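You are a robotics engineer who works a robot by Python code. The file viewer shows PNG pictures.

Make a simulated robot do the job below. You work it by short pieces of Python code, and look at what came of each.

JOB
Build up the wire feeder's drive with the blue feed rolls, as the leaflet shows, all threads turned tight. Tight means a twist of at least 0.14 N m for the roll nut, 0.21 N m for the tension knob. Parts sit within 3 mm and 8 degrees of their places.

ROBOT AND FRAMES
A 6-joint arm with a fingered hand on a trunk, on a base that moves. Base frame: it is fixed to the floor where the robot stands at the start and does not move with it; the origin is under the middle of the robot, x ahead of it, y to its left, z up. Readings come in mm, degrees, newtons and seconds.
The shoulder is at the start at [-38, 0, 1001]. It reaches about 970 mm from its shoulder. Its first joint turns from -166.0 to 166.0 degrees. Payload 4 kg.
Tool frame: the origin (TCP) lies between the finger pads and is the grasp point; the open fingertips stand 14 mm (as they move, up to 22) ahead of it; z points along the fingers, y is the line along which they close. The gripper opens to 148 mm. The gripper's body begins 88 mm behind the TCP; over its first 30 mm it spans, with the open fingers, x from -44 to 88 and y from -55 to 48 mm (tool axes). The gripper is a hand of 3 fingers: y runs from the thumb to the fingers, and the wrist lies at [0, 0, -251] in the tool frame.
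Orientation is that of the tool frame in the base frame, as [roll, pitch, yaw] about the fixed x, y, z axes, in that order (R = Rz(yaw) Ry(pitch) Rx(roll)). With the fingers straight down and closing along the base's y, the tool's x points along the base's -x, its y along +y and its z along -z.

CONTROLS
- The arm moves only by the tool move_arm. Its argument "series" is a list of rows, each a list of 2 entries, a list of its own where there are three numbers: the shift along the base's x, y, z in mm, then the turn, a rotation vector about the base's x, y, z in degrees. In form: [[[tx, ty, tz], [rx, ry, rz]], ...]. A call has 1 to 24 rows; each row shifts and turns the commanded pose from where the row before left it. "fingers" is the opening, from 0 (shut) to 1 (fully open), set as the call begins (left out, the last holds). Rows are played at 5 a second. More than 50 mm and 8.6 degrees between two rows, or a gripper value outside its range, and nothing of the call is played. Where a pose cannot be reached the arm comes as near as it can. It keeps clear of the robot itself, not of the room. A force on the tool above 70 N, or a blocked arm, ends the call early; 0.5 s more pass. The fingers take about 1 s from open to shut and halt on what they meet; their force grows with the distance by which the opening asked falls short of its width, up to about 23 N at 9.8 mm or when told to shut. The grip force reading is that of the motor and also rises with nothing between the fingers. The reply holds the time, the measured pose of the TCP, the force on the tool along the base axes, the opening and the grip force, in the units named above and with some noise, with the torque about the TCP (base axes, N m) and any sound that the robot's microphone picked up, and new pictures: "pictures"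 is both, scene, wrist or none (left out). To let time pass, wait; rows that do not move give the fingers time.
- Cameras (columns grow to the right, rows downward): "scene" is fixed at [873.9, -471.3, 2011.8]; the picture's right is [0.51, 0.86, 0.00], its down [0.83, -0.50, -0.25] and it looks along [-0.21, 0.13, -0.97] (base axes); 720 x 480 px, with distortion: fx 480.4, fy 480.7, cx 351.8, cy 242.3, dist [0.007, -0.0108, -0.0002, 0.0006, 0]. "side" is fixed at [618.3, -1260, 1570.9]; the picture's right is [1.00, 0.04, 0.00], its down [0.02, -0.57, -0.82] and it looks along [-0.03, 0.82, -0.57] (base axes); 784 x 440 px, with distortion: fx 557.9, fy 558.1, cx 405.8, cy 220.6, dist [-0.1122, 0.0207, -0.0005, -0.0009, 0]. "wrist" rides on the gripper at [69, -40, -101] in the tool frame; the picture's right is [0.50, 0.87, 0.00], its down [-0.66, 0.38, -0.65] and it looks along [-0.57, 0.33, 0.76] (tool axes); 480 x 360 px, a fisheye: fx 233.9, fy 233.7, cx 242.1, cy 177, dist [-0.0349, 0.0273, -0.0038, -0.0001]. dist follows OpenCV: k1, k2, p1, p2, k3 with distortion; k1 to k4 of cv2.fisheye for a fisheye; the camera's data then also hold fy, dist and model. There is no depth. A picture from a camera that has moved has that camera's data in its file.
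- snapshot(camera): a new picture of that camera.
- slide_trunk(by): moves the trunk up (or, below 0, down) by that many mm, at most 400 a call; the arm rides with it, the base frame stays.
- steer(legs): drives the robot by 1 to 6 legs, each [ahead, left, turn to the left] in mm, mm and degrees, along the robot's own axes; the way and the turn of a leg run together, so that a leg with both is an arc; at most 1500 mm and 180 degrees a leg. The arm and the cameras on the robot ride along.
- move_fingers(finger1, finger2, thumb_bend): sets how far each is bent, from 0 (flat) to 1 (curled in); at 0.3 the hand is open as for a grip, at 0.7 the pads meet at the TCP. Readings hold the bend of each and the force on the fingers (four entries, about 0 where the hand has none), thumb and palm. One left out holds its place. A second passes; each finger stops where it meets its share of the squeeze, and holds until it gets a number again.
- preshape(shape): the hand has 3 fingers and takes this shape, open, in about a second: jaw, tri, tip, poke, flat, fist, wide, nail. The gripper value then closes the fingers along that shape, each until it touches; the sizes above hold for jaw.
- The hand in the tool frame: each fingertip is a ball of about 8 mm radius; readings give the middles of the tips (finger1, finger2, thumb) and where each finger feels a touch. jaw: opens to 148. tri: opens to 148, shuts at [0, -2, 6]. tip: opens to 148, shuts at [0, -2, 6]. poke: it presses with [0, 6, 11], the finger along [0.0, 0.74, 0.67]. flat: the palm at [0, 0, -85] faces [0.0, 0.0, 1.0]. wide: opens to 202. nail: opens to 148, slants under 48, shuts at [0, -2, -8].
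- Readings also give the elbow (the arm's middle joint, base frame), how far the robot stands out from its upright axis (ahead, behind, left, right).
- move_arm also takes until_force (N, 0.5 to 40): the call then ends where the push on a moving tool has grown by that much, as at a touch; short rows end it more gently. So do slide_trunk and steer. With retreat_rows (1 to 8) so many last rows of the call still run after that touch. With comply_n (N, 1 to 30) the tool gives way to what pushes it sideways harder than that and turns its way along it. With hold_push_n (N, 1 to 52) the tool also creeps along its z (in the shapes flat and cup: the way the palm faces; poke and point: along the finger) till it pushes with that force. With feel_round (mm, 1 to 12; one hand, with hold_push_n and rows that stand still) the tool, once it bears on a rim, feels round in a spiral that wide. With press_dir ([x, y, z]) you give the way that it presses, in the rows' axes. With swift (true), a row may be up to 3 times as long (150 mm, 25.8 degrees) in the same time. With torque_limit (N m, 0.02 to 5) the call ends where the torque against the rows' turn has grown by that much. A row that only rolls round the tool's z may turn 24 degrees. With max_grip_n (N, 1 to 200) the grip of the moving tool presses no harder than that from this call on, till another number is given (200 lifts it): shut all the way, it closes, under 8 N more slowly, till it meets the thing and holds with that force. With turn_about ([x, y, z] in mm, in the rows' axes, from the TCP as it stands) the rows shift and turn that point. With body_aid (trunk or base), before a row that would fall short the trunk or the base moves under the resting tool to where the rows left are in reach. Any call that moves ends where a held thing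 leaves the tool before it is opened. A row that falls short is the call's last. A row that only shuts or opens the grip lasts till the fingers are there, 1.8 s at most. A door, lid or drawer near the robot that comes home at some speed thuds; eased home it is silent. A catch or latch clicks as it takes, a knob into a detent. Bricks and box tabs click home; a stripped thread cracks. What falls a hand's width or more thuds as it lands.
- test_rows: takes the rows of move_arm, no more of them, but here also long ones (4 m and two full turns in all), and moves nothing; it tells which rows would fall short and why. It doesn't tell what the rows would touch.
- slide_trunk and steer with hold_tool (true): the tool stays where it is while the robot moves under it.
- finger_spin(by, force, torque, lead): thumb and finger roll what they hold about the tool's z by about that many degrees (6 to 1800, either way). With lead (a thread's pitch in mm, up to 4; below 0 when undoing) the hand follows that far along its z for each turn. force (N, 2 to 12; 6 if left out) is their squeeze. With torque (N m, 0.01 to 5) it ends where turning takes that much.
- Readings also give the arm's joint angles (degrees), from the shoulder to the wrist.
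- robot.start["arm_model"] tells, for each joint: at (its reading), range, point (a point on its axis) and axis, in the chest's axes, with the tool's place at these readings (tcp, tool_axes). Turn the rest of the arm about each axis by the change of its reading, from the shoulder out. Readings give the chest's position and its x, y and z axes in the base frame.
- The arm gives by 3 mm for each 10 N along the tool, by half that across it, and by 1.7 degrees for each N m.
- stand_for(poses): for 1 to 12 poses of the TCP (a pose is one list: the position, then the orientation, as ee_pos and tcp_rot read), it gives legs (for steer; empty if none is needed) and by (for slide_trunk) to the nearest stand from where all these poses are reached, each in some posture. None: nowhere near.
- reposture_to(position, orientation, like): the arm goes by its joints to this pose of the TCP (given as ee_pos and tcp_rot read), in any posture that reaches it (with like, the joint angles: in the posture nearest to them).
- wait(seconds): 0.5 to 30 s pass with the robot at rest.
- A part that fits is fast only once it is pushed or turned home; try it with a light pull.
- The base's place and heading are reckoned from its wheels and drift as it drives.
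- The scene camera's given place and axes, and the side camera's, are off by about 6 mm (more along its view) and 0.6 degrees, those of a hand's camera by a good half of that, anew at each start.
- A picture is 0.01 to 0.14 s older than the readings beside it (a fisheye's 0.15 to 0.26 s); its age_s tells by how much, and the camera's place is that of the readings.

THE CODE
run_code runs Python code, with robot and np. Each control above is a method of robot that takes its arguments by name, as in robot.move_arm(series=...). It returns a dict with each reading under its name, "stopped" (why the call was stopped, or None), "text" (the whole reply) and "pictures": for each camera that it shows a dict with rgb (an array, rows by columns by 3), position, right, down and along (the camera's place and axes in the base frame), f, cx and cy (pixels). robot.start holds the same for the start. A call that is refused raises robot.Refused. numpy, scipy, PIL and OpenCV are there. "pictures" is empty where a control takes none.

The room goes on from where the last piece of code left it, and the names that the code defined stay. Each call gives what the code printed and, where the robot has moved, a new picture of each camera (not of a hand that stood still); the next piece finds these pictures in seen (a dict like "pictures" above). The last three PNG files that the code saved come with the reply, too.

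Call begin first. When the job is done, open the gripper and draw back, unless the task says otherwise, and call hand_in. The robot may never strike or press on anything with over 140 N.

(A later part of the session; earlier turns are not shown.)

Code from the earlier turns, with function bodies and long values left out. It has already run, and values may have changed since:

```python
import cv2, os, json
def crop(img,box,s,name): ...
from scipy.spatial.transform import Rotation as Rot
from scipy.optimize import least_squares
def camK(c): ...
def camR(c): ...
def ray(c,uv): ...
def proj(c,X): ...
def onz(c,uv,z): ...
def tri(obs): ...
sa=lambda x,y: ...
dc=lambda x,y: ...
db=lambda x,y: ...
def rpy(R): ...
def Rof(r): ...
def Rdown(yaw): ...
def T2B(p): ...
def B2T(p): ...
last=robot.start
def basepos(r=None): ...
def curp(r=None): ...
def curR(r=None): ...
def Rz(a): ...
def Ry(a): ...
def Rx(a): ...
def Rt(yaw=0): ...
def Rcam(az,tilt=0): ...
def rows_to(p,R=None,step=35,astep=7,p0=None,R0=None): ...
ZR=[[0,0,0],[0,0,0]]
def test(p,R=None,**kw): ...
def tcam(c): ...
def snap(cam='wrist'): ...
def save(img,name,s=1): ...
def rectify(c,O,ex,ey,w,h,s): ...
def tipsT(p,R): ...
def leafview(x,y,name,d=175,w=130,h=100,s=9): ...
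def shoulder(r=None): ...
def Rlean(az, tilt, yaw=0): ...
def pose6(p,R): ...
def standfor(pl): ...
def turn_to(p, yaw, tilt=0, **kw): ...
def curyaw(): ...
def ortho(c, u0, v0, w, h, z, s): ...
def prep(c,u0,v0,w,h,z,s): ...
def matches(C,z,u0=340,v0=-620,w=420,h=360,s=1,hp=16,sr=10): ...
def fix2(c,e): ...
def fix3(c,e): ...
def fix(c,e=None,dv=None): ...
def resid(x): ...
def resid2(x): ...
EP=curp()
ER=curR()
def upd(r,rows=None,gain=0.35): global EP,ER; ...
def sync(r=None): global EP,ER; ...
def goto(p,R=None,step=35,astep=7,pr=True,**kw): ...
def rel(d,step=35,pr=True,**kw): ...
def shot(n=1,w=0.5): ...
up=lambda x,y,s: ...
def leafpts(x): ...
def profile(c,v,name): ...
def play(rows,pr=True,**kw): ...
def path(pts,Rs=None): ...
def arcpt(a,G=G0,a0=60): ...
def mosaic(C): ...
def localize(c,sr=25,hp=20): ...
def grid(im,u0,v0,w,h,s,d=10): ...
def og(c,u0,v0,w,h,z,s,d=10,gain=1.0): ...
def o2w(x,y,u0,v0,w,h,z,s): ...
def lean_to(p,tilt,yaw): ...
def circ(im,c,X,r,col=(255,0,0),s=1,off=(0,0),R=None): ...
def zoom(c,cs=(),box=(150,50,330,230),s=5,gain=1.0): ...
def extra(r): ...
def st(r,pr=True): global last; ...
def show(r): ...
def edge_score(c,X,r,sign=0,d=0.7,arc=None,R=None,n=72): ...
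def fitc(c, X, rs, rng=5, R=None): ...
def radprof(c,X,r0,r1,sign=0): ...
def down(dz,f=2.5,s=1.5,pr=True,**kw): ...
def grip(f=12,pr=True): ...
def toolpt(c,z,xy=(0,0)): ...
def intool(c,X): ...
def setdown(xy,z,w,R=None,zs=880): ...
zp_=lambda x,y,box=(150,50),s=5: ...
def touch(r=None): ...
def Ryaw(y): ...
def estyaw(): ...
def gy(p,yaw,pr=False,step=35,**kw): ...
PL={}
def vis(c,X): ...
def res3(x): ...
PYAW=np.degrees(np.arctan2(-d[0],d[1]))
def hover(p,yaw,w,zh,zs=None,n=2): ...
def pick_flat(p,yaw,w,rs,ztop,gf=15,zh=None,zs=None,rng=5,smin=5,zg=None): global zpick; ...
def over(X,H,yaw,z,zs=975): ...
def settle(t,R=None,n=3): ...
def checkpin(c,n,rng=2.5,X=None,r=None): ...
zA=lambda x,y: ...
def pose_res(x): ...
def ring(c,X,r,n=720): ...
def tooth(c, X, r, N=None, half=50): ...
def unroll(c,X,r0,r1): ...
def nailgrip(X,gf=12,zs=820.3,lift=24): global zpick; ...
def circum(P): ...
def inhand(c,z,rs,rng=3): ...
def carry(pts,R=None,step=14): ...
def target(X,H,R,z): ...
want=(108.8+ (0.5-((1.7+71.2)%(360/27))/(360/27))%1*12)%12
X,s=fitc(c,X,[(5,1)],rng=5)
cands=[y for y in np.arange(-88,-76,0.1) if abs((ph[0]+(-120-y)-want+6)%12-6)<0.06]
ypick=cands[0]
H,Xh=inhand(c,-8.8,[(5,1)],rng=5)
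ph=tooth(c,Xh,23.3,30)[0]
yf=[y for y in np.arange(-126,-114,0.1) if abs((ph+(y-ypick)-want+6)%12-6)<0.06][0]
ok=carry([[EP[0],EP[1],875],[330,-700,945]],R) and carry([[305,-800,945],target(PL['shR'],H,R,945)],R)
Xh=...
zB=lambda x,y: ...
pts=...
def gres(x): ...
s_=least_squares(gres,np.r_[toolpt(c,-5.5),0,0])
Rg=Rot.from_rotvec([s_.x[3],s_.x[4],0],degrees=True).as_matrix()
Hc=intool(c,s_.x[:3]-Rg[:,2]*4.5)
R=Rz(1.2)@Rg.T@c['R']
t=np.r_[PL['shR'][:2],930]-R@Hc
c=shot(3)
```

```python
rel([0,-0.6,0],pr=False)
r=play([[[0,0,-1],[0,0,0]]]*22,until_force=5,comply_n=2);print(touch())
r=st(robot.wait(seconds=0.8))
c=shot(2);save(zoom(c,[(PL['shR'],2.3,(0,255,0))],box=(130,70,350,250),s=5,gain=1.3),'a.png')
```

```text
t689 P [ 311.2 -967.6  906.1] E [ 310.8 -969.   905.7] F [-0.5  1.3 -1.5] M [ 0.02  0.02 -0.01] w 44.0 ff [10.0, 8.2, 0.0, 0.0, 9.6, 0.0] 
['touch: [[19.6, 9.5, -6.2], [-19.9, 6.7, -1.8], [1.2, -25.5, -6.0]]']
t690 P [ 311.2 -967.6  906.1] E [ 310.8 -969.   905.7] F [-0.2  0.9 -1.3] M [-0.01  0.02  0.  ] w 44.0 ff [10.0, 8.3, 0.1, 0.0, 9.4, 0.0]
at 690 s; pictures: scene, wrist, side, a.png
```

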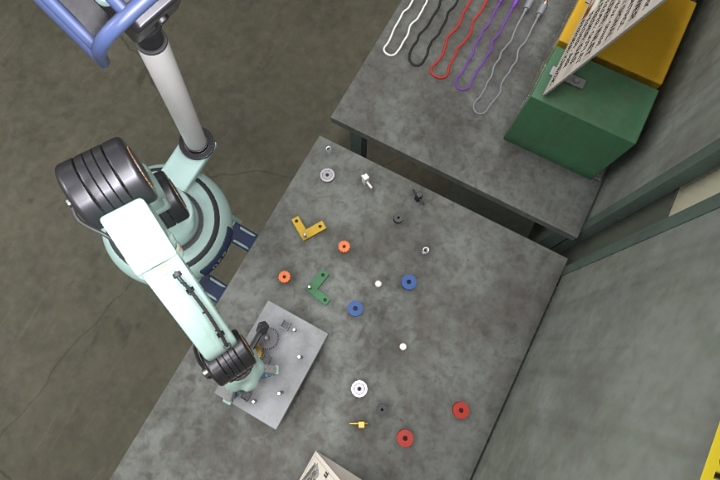

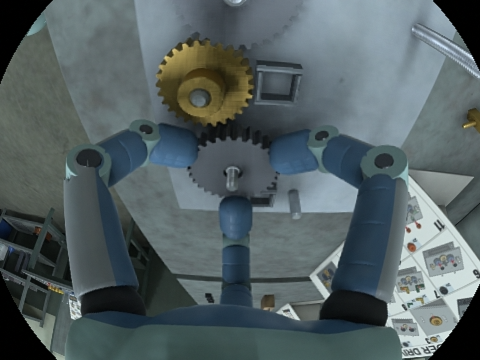

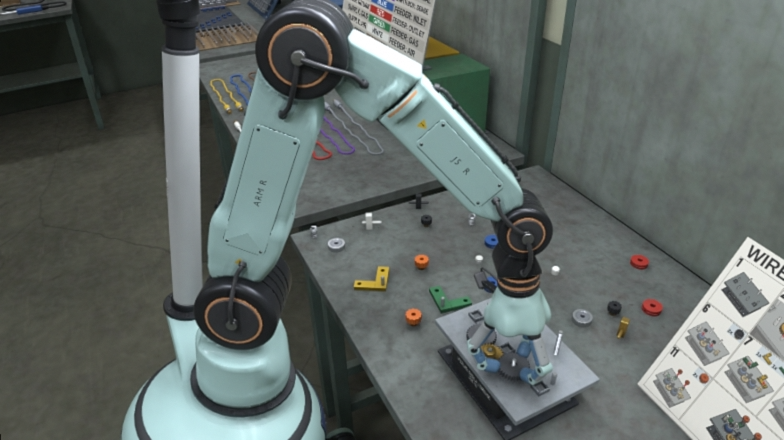

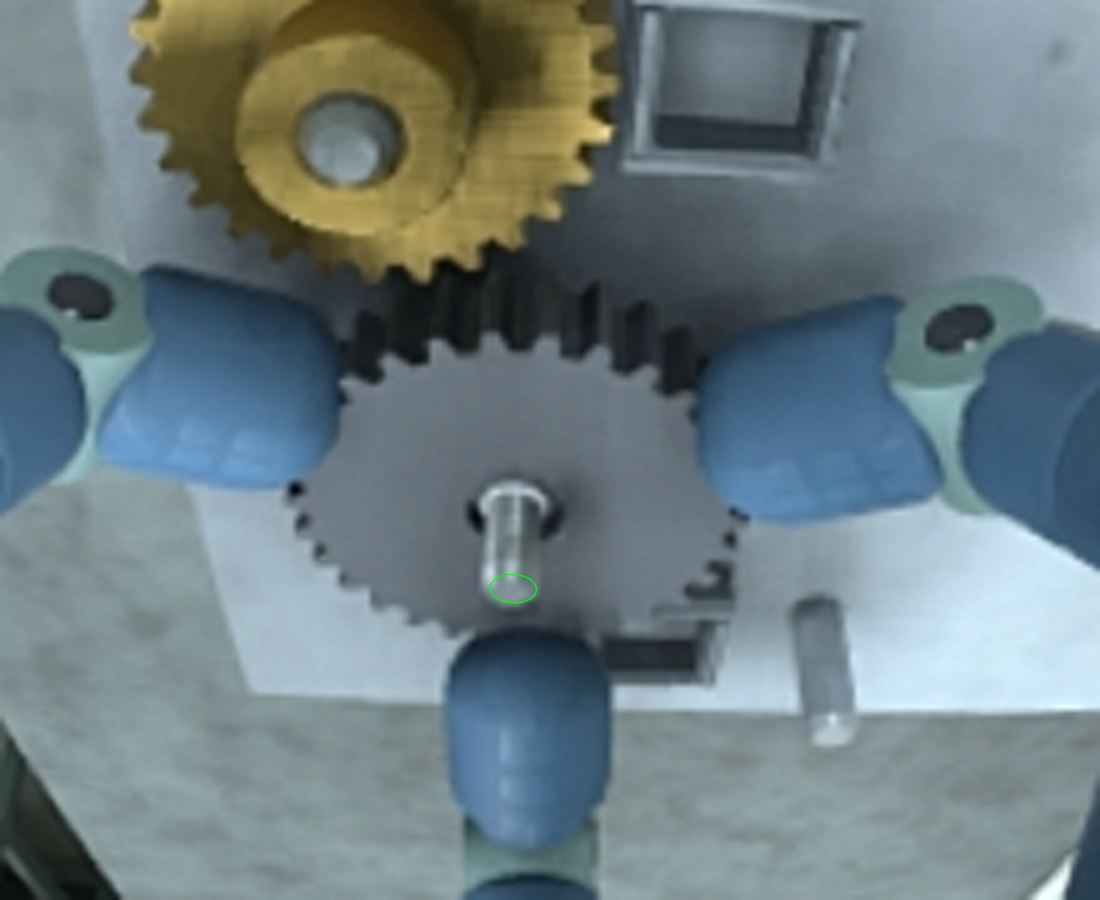

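```python
r=play([[[0,0,-1],[0,0,0]]]*18,until_force=5,comply_n=2);print(touch())
rel([0,0,1.0],pr=False)
play([ZR]*3,fingers=52/148,max_grip_n=200)
rel([0,0,48],step=8,pr=False)
gy([325,-923,965],-30,fingers=1.0)
c=shot(3)
gy([305,-923,965],-120);c2=shot(3)
save(np.vstack([og(k,305,-923,160,80,898.5,8,gain=1.2) for k in (c,c2)]),'a.png')
```

```text
t694 P [ 310.5 -967.8  892. ] E [ 310.8 -969.   892. ] F [0.4 0.2 0.8] M [-0.01  0.05 -0.02] w 44.0 ff [10.3, 9.4, 0.0, 0.1, 9.6, 0.0] ["stopped in row 15: the force on the tool changed by as much as was asked; the commanded pose now lies on the row's line, as far along as the tool got"]
['touch: [[19.4, 9.8, -5.8], [-20.0, 8.0, -1.8], [0.9, -24.7, -6.2]]']
t697 P [ 310.3 -968.6  895.9] E [ 310.6 -968.8  894.3] F [0.1 0.  1.8] M [ 0.03 -0.02  0.  ] w 51.2 ff [1.2, 0.1, 0.0, 0.0, 0.6, 0.1]
at 705 s; pictures: scene, wrist, side, a.png
```

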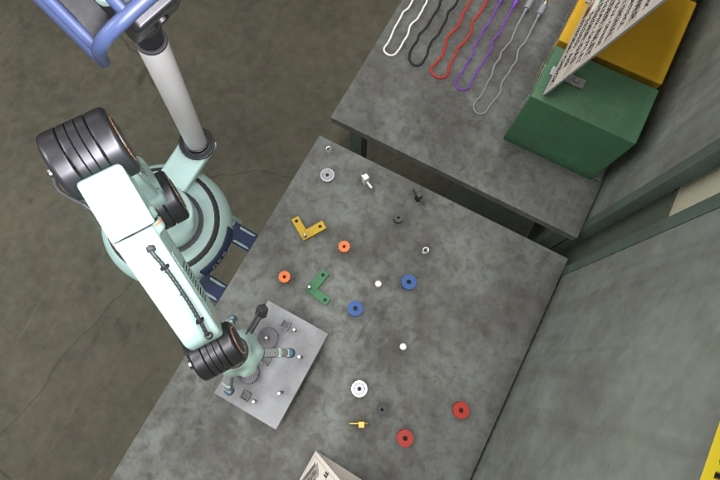

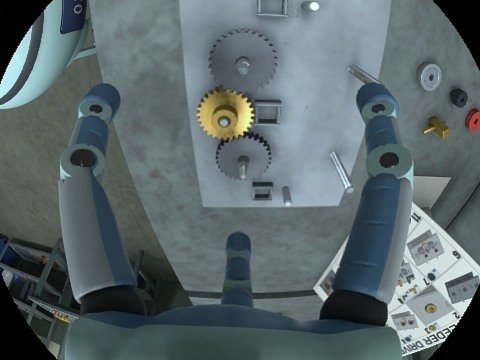

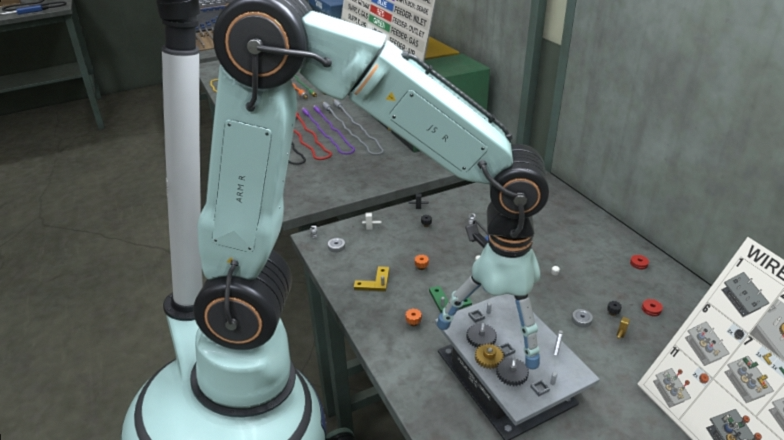

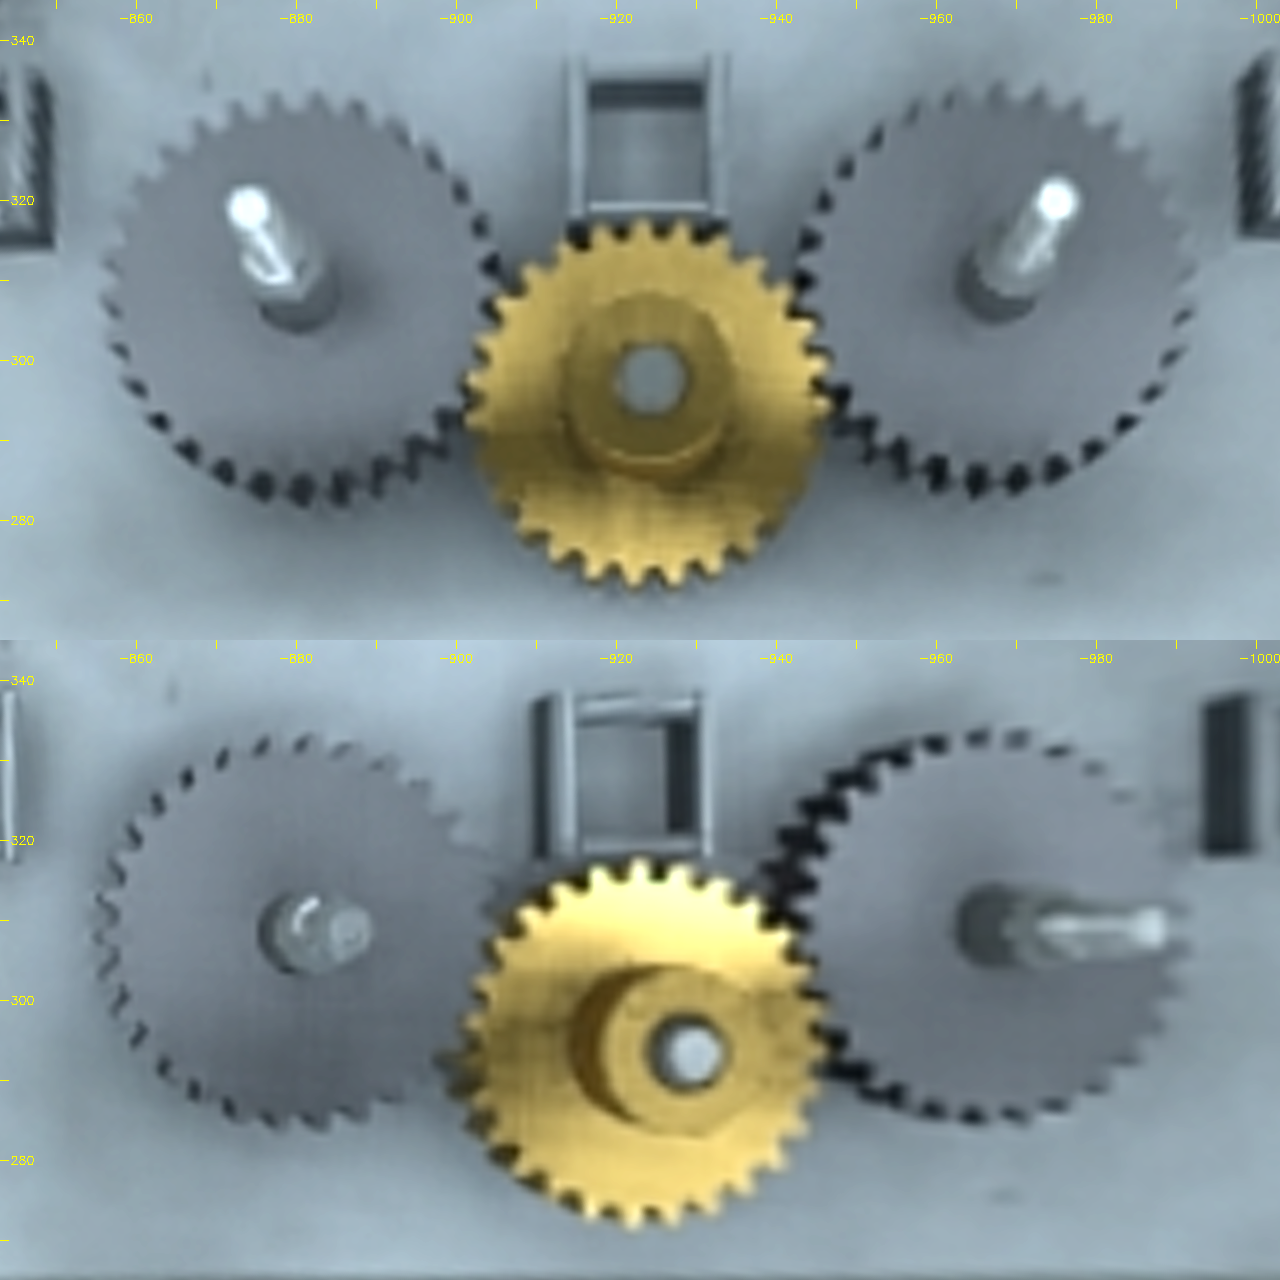

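```python
st(robot.preshape(shape='tip'),False)
gy([310,-600,965],-60);gy([320,-420,890],-30,fingers=0.8);cw1=shot(3)
gy([305,-430,890],-120);cw2=shot(3)
gy([450,-410,890],-120);ck1=shot(3)
gy([462,-400,890],-30);ck2=shot(3)
save(np.vstack([np.hstack([og(k,308,-417,70,70,857,9,d=5) for k in (cw1,cw2)]),np.hstack([og(k,452,-399,70,70,857,9,d=5,gain=1.8) for k in (ck2,ck1)])]),'a.png')
```

```text
at 719 s; pictures: scene, wrist, side, a.png
```

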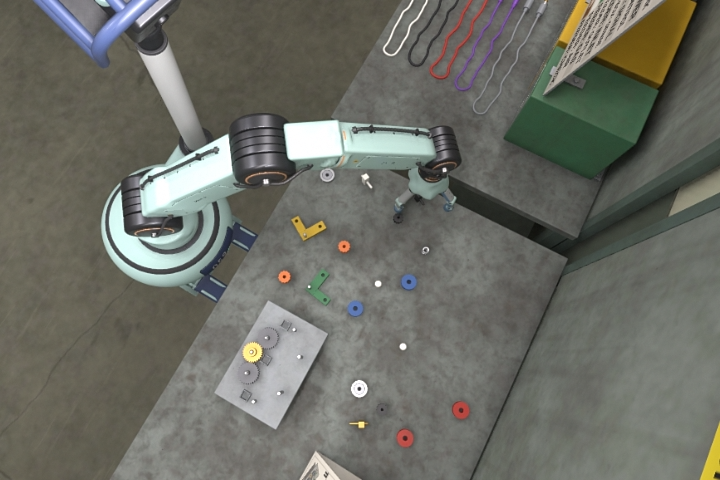

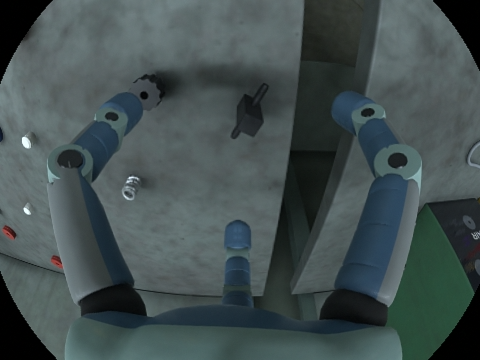

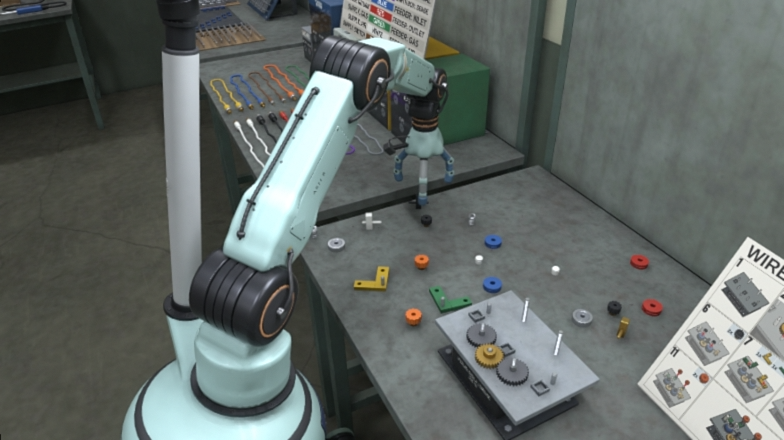

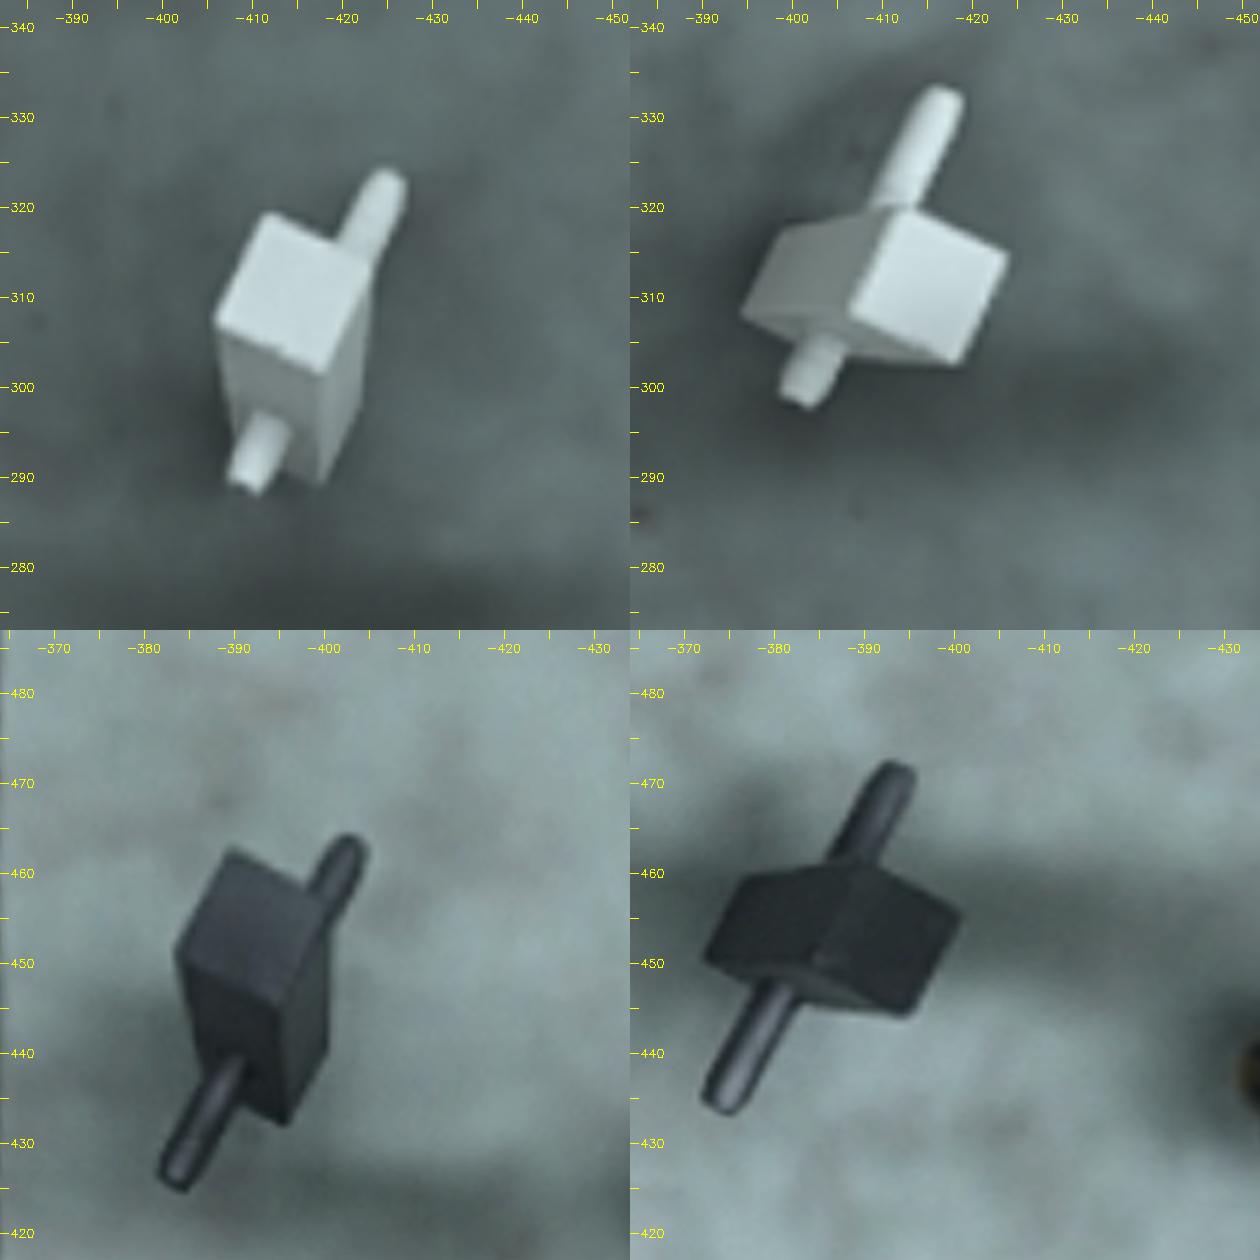

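```python
Gw=(308,-417,70,70,857,9)
Xw,e=tri([(cw1,proj(cw1,o2w(295,292.5,*Gw))),(cw2,proj(cw2,o2w(300,285,*Gw)))]);print(Xw,e)
def guide_lines(C,Rg,tl=(-14,27)):
    # C: centre of the top face, Rg: x along the tube, z up
    h=6.5;K=np.array([[h,h],[-h,h],[-h,-h],[h,-h]]);L=[]
    for i in range(4):
        a,b=K[i],K[(i+1)%4]
        L+=[([*a,0],[*b,0]),([*a,0],[*a,-38]),([*a,-38],[*b,-38])]
    L.append(([tl[0],0,-22],[tl[1],0,-22]))
    return [(C+Rg@np.array(a,float),C+Rg@np.array(b,float)) for a,b in L]
def drawl(im,c,L,box,s,col=(255,0,0)):
    for a,b in L:
        uv=(proj(c,np.linspace(a,b,8))+.5-np.array(box[:2]))*s-.5
        cv2.polylines(im,[np.round(uv*16).astype(np.int32)],False,col,1,cv2.LINE_AA,4)
    return im
BX=(175,85,305,215)
c=hover(Xw,-25.7,30,880,zs=900,n=3)
im1=drawl(zoom(c,box=BX,s=5.5),c,guide_lines(Xw,Rz(-25.7)),BX,5.5)
goto([Xw[0],Xw[1],857],step=5,until_force=3)
grip(10);r=st(robot.wait(seconds=0.5),False);print(touch());zpick=EP[2]
rel([0,0,20],step=5,pr=False)
c=shot(3);print(last['fingertips'],touch())
Cg=toolpt(c,zpick-Xw[2])
save(np.hstack([im1,drawl(zoom(c,box=BX,s=5.5),c,guide_lines(Cg,Rz(-25.7)),BX,5.5)]),'a.png')
```

```text
[ 310.97 -415.13  856.74] [0.5, 0.5]
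t724 P [ 310.8 -415.8  857.2] E [ 310.9 -415.4  857.1] F [ 0.9  0.5 -0.4] M [-0.02 -0.03 -0.02] w 28.7 ff [0.1, 0.1, 0.1, 0.0, 0.0, 0.0] 
grip w 12.8 g 10.8 ff [9.2, 9.2, 0.0, 0.0, 6.3, 0.1] tips [[12.0, 6.2, 5.0], [-13.1, 6.0, 5.4], [-0.3, -10.9, 5.3]] F [-0.  -0.   0.2]
['touch: [[6.7, 5.6, 5.6], [-7.5, 6.0, 5.6], [0.4, -5.3, 5.5]]']
[[11.8, 7.2, 6.0], [-12.8, 7.3, 5.3], [-0.5, -10.9, 5.3]] ['touch: [[7.1, 7.0, 6.5], [-7.0, 6.8, 5.2], [-0.1, -4.5, 4.4]]']
at 728 s; pictures: scene, wrist, side, a.png
```

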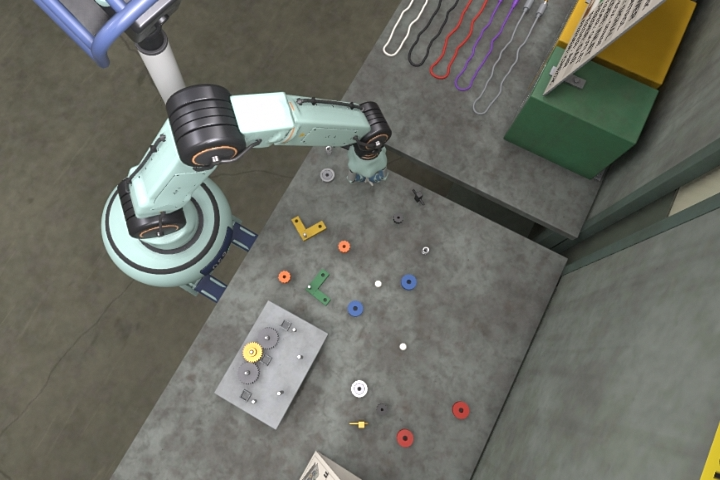

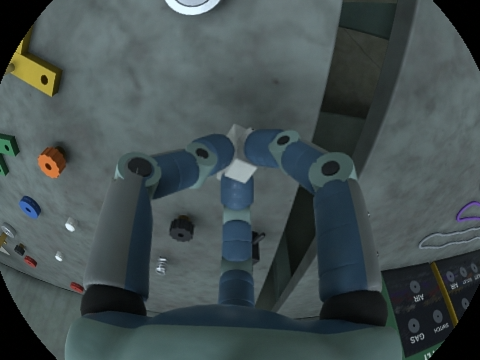

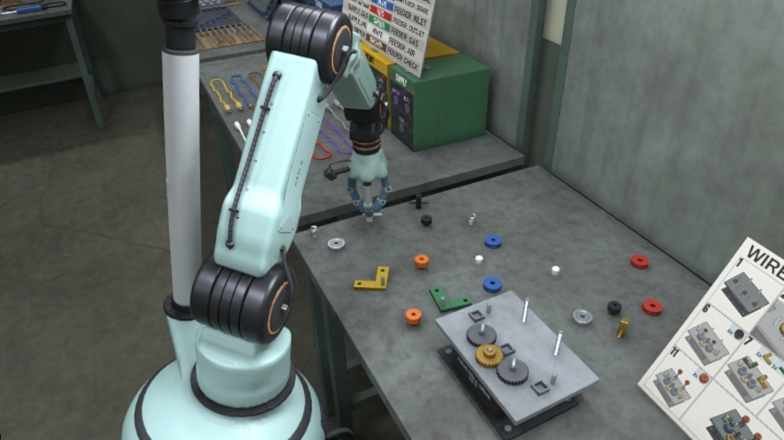

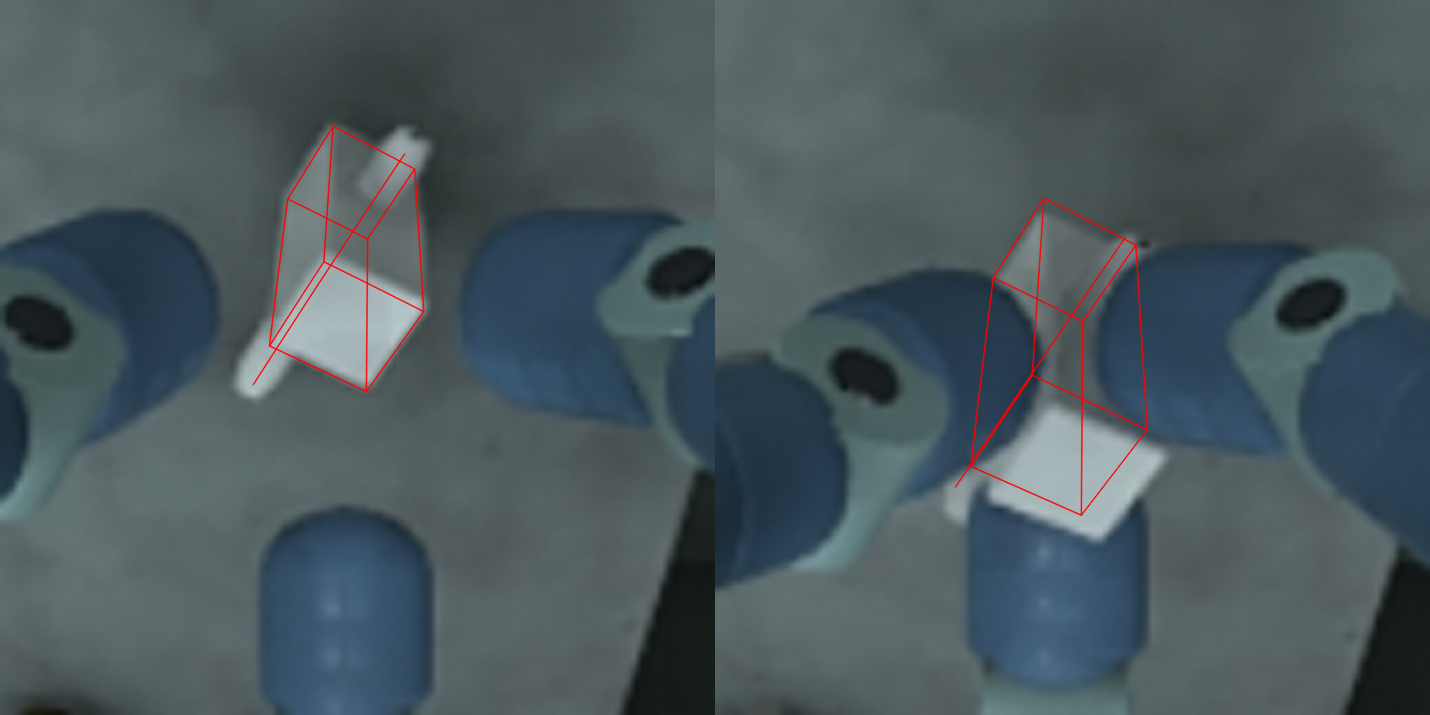

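```python
def fit_guide(c,obs,C0,az,box=BX,s=5.5,zsd=1.0,hgt=37.0):
    def pose(x): return C0+x[:3],Rot.from_rotvec(x[3:],degrees=True).as_matrix()@Rz(az)
    def f(x):
        C,Rg=pose(x)
        return np.r_[np.ravel([(proj(c,C+Rg@np.array(m,float))-zp_(*uv,box[:2],s))/0.35 for m,uv in obs]),x[2]/zsd]
    s_=least_squares(f,np.zeros(6),loss='soft_l1');C,Rg=pose(s_.x)
    print('fit',s_.x,'res',np.abs(s_.fun).max().round(1),'top',intool(c,C),'bottom',intool(c,C-hgt*Rg[:,2]))
    return intool(c,C),c['R'].T@Rg
h=6.5;HG=37.2
# check the model on the free-standing view first
c_=c
obs=[((-h,-h,0),(340,403)),((-h,h,0),(452,455)),((h,h,0),(385,543)),((h,-h,0),(272,497)),((-h,-h,-HG),(327,207)),((h,-h,-HG),(282,278))]
Ct,Rin=fit_guide(c,obs,Cg+[0,0,1],-25.7)
C=c['p']+c['R']@Ct
save(drawl(zoom(c,box=BX,s=5.5),c,guide_lines(C,c['R']@Rin),BX,5.5),'a.png')
```

```text
fit [ 1.27  2.12  1.6  -2.93  3.56 -0.22] res 3.8 top [-0.22  2.46 -2.51] bottom [ 0.98 -0.18 34.37]
at 728 s; pictures: a.png
```

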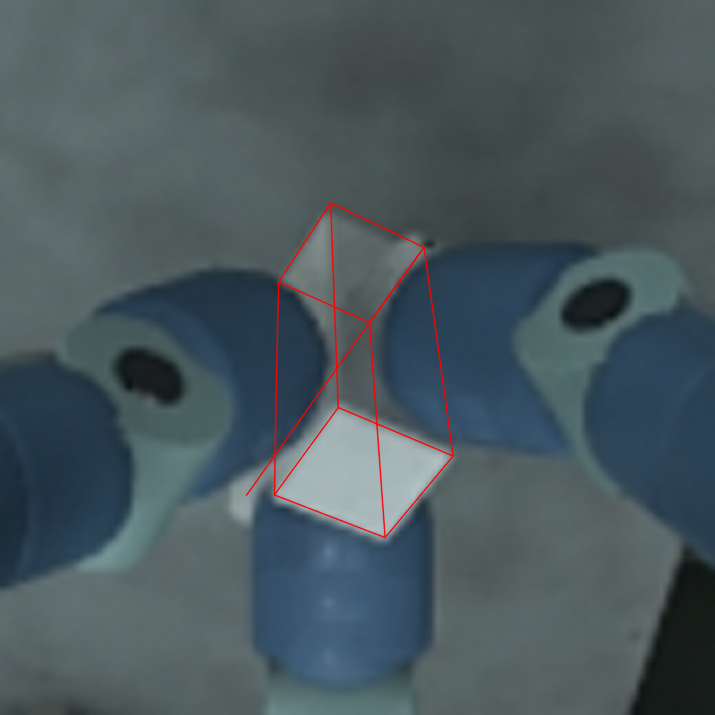

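```python
def sock_lines(X,z=896.0,hh=7.5):
    K=np.array([[hh,hh],[-hh,hh],[-hh,-hh],[hh,-hh]]);f=lambda k:np.r_[X[:2]+Rz(PYAW)[:2,:2]@k,z]
    return [(f(K[i]),f(K[(i+1)%4])) for i in range(4)]
def guide_target(X,az,zb):
    R=Rz(az)@Rin.T;b=Ct-HG*Rin[:,2];return np.r_[X[:2],zb]-R@b,R
def guide_view(c,X,name='a.png',tl=(-14,27)):
    im=zoom(c,box=BX,s=7);drawl(im,c,guide_lines(c['p']+c['R']@Ct,c['R']@Rin,tl)[:],BX,7);drawl(im,c,sock_lines(X),BX,7,(0,255,0));return im
t,R=guide_target(PL['sqL'],-90+PYAW,935)
ok=carry([[EP[0],EP[1],910],[320,-700,970]],R,step=20) and carry([t],R)
if ok:
    c=shot(3);im1=guide_view(c,PL['sqL'])
    t,R=guide_target(PL['sqL'],-90+PYAW,901);goto(t,R,step=8,pr=False);settle(t,R)
    c=shot(3);save(np.hstack([im1[:,100:-100],guide_view(c,PL['sqL'])[:,100:-100]]),'a.png');print(touch())
```

```text
['touch: [[5.7, 6.9, 4.3], [-7.4, 7.0, 4.9], [-0.4, -5.1, 4.9]]']
at 740 s; pictures: scene, wrist, side, a.png
```

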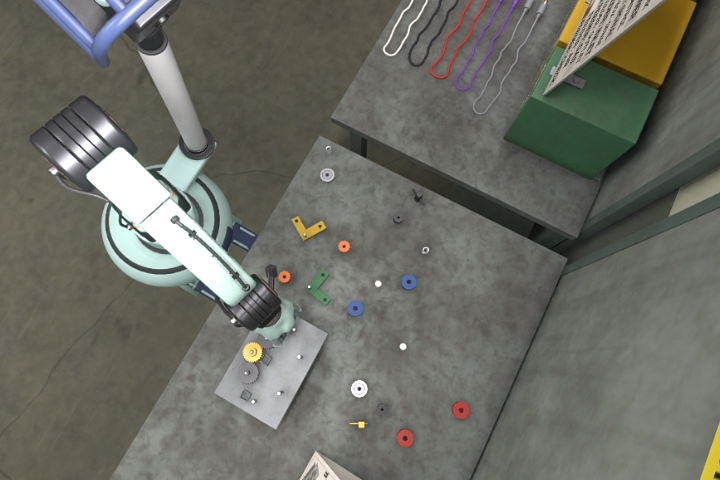

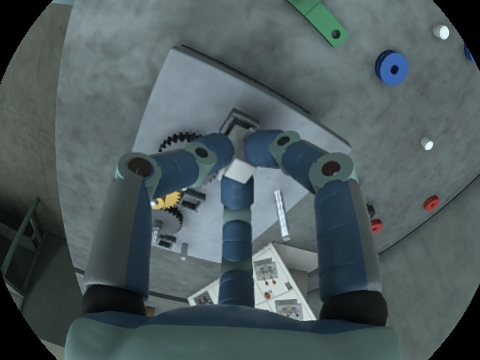

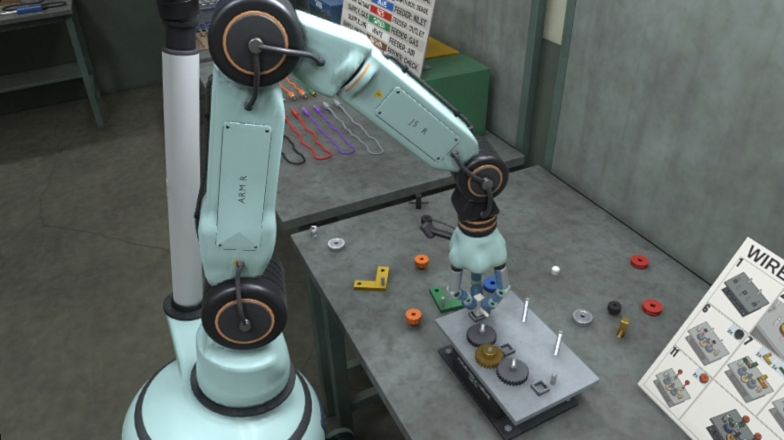

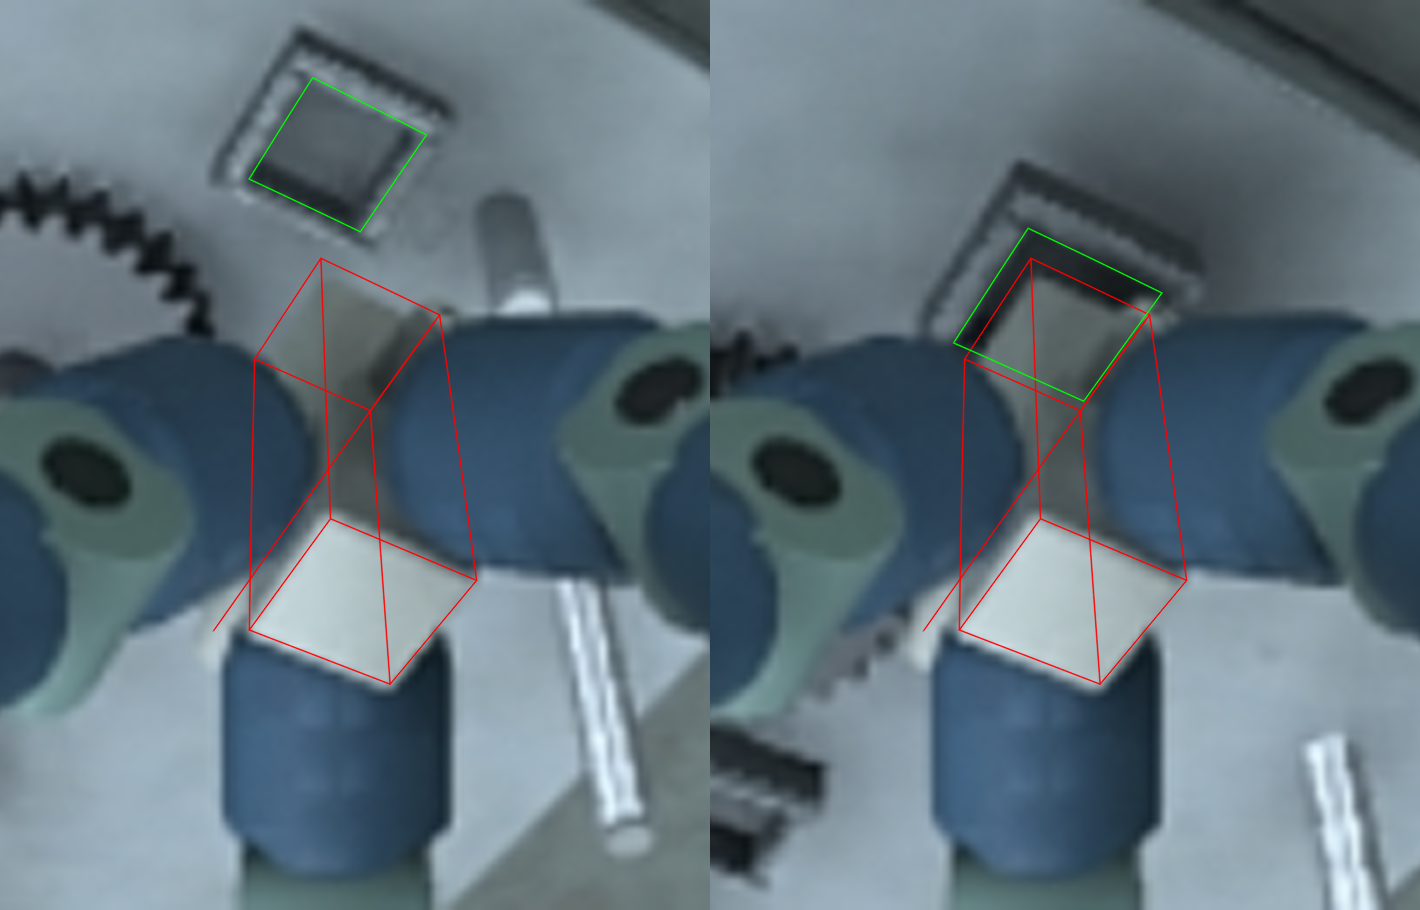

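```python
obs=[((-h,-h,0),(430,513)),((-h,h,0),(578,581)),((h,h,0),(490,688)),((h,-h,0),(347,630)),((-h,-h,-HG),(426,272)),((h,-h,-HG),(364,364))]
Ct,Rin=fit_guide(c,obs,c['p']+c['R']@Ct,-90+PYAW,s=7,zsd=0.5)
t,R=guide_target(PL['sqL'],-90+PYAW,900);settle(t,R)
r=play([[[0,0,-0.8],[0,0,0]]]*20,until_force=4,comply_n=2);print('bottom z',(EP+ER@(Ct-HG*Rin[:,2]))[2],touch())
c=shot(3);save(guide_view(c,PL['sqL']),'a.png')
```

```text
fit [-0.11  0.17  0.23 -0.73 -1.74  0.02] res 2.9 top [-0.06  2.37 -2.75] bottom [ 0.6   0.88 34.21]
t744 P [ 325.3 -835.6  933.4] E [ 326.1 -835.7  933.4] F [-0.9 -0.   1.5] M [ 0.02 -0.03 -0.03] w 12.3 ff [8.0, 8.0, 0.1, 0.0, 7.3, 0.1] ["stopped in row 6: the force on the tool changed by as much as was asked; the commanded pose now lies on the row's line, as far along as the tool got"]
bottom z 899.0434729180018 ['touch: [[7.0, 4.7, 5.3], [-6.8, 6.7, 5.1], [-0.3, -5.1, 5.1]]']
at 744 s; pictures: scene, wrist, side, a.png
```

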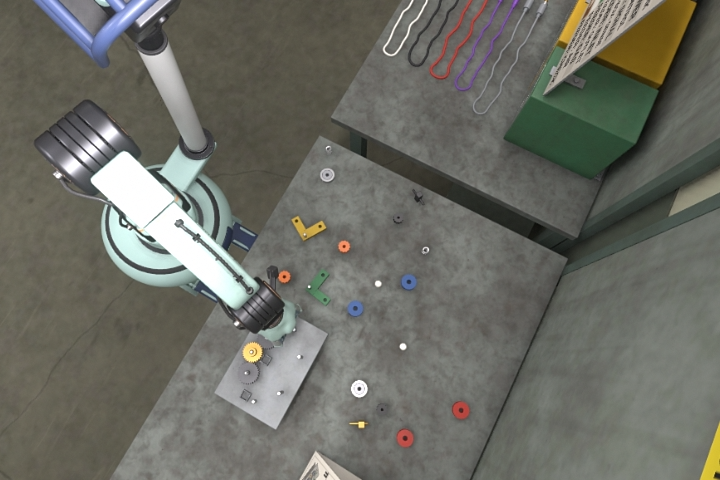

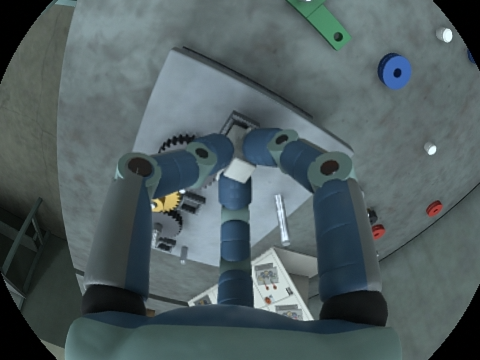

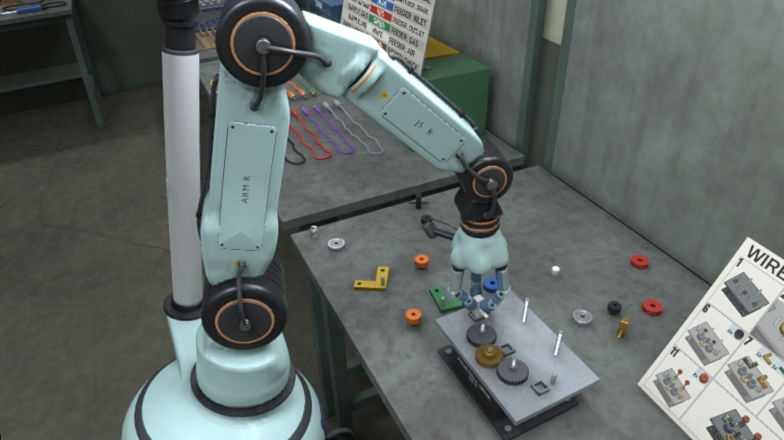

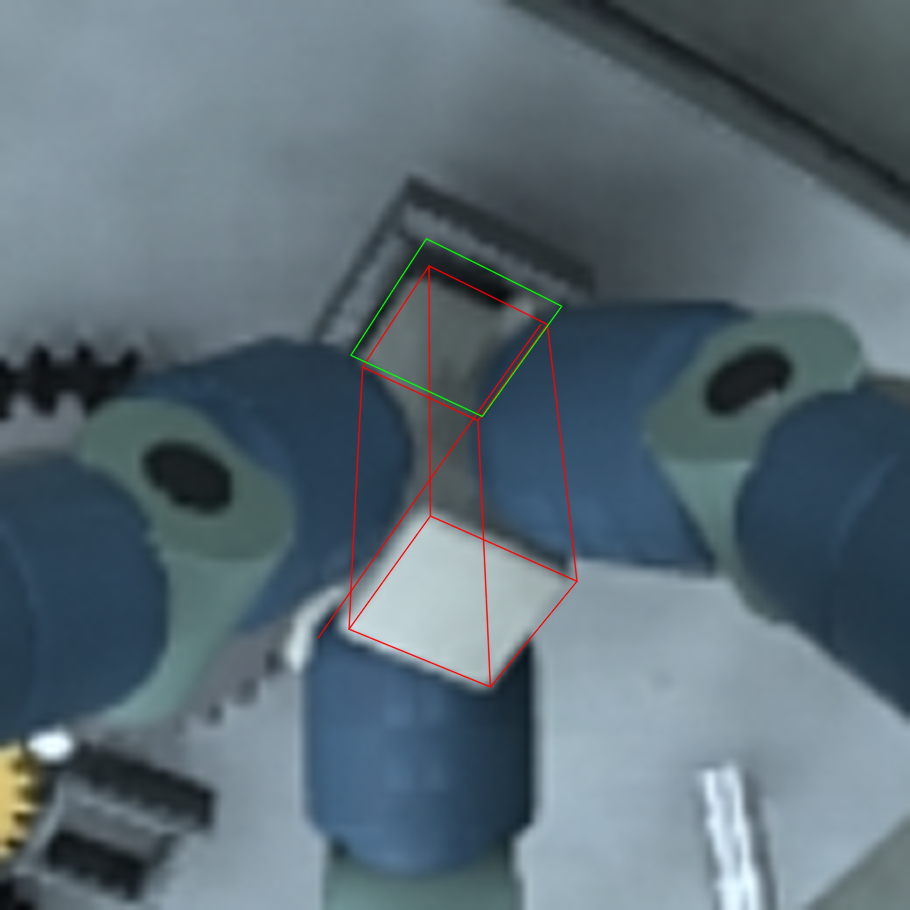

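```python
az=np.radians(110)
rel([0,0,2],pr=False);rel([1.4*np.cos(az),1.4*np.sin(az),0],pr=False)
c=shot(3);im1=guide_view(c,PL['sqL'])
r=play([[[0,0,-0.8],[0,0,0]]]*20,until_force=4,comply_n=2);print('bottom z',EP[2]-36.7,touch())
c=shot(3);save(np.hstack([im1[:,150:-150],guide_view(c,PL['sqL'])[:,150:-150]]),'a.png')
```

```text
t749 P [ 326.  -832.9  924.8] E [ 325.7 -834.6  924.8] F [-0.   0.6  0.2] M [ 0.02 -0.02 -0.01] w 12.2 ff [8.1, 8.0, 0.0, 0.0, 7.1, 0.0] ["stopped in row 16: the force on the tool changed by as much as was asked; the commanded pose now lies on the row's line, as far along as the tool got"]
bottom z 888.0999999999999 ['touch: [[7.2, 4.6, 6.0], [-7.3, 5.3, 5.3], [0.0, -4.6, 4.5]]']
at 749 s; pictures: scene, wrist, side, a.png
```

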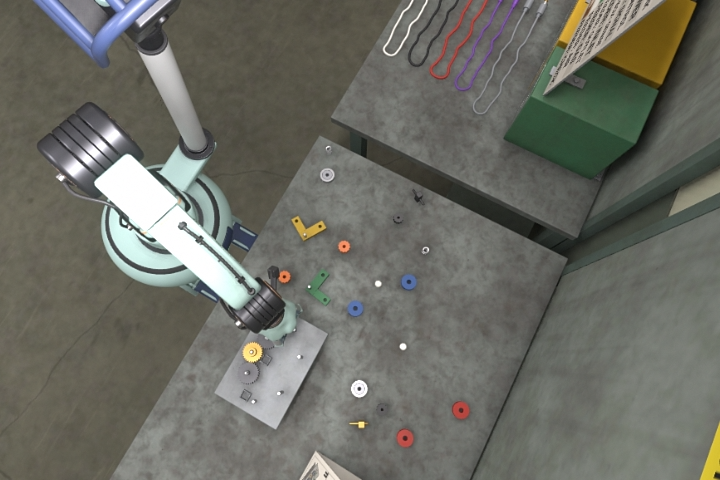

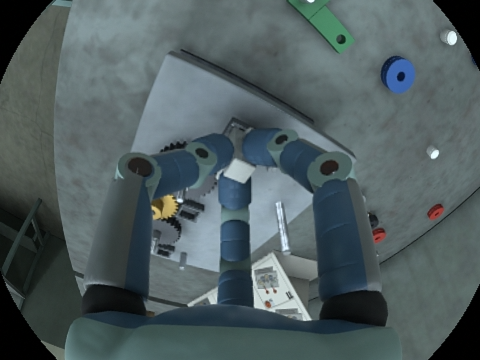

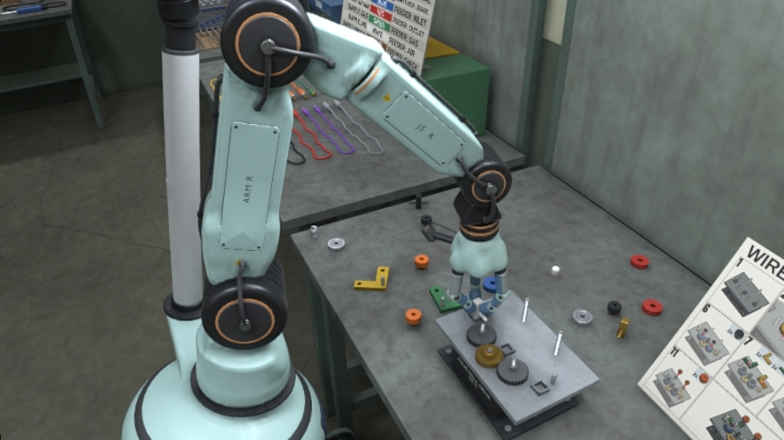

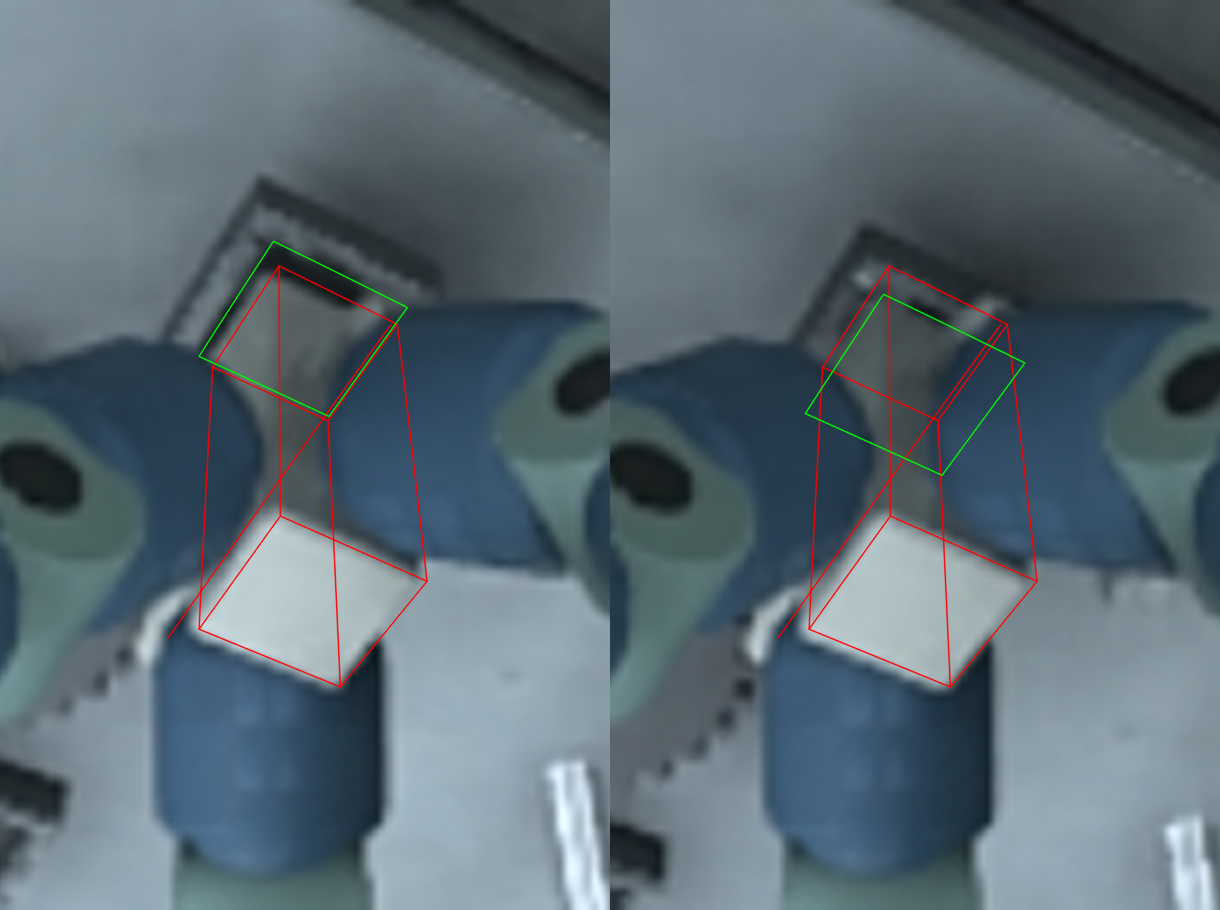

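```python
def press(f,n=6,pr=True):
    r=play([ZR]*n,pr=False,hold_push_n=f);EP[2]=curp()[2]
    if pr: show(r);print('   ',extra(r))
    return r
z0=EP[2];press(9)
r=rel([0,0,5],step=1,until_force=14);r=st(robot.wait(seconds=0.6))
down(8,f=5,s=0.8)
play([ZR]*3,fingers=26/148,max_grip_n=200,pr=False)
rel([0,0,35],step=8,pr=False)
c=shot(3);Xs=np.r_[PL['sqL'][:2],925];im1=drawl(zoom(c,box=BX,s=5.5),c,guide_lines(Xs,Rz(-90+PYAW)),BX,5.5)
Xk=np.array([453.9,-392.4,856.8])
c=hover(Xk,-27.3,30,880,zs=975,n=3)
save(np.hstack([im1,drawl(zoom(c,box=BX,s=5.5,gain=1.8),c,guide_lines(Xk,Rz(-27.3),(-23,23)),BX,5.5)]),'a.png')
```

```text
t751 P [ 326.1 -833.7  923.7] E [ 325.7 -834.6  923.7] F [-0.5 -0.2  6.5] M [-0.02 -0.03  0.01] w 12.4 ff [8.4, 8.6, 0.0, 0.0, 8.6, 0.0] 
    []
t752 P [ 326.  -833.7  925.3] E [ 326.  -833.7  925.3] F [-0.5  0.2  0.3] M [-0.02 -0.01 -0.02] w 12.7 ff [8.8, 8.8, 0.0, 0.1, 6.6, 0.0] 
t753 P [ 326.1 -833.7  925.3] E [ 326.  -833.7  925.3] F [-0.5  0.3  0. ] M [ 0.02 -0.01  0.03] w 12.7 ff [8.8, 8.8, 0.0, 0.0, 6.6, 0.1] 
t754 P [ 325.2 -834.8  923.8] E [ 326.  -833.7  923.8] F [-0.5  0.8  0. ] M [ 0.03  0.01 -0.02] w 13.4 ff [9.1, 9.0, 0.1, 0.0, 7.0, 0.0] ["stopped in row 5: the force on the tool changed by as much as was asked; the commanded pose now lies on the row's line, as far along as the tool got"]
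at 764 s; pictures: scene, wrist, side, a.png
```

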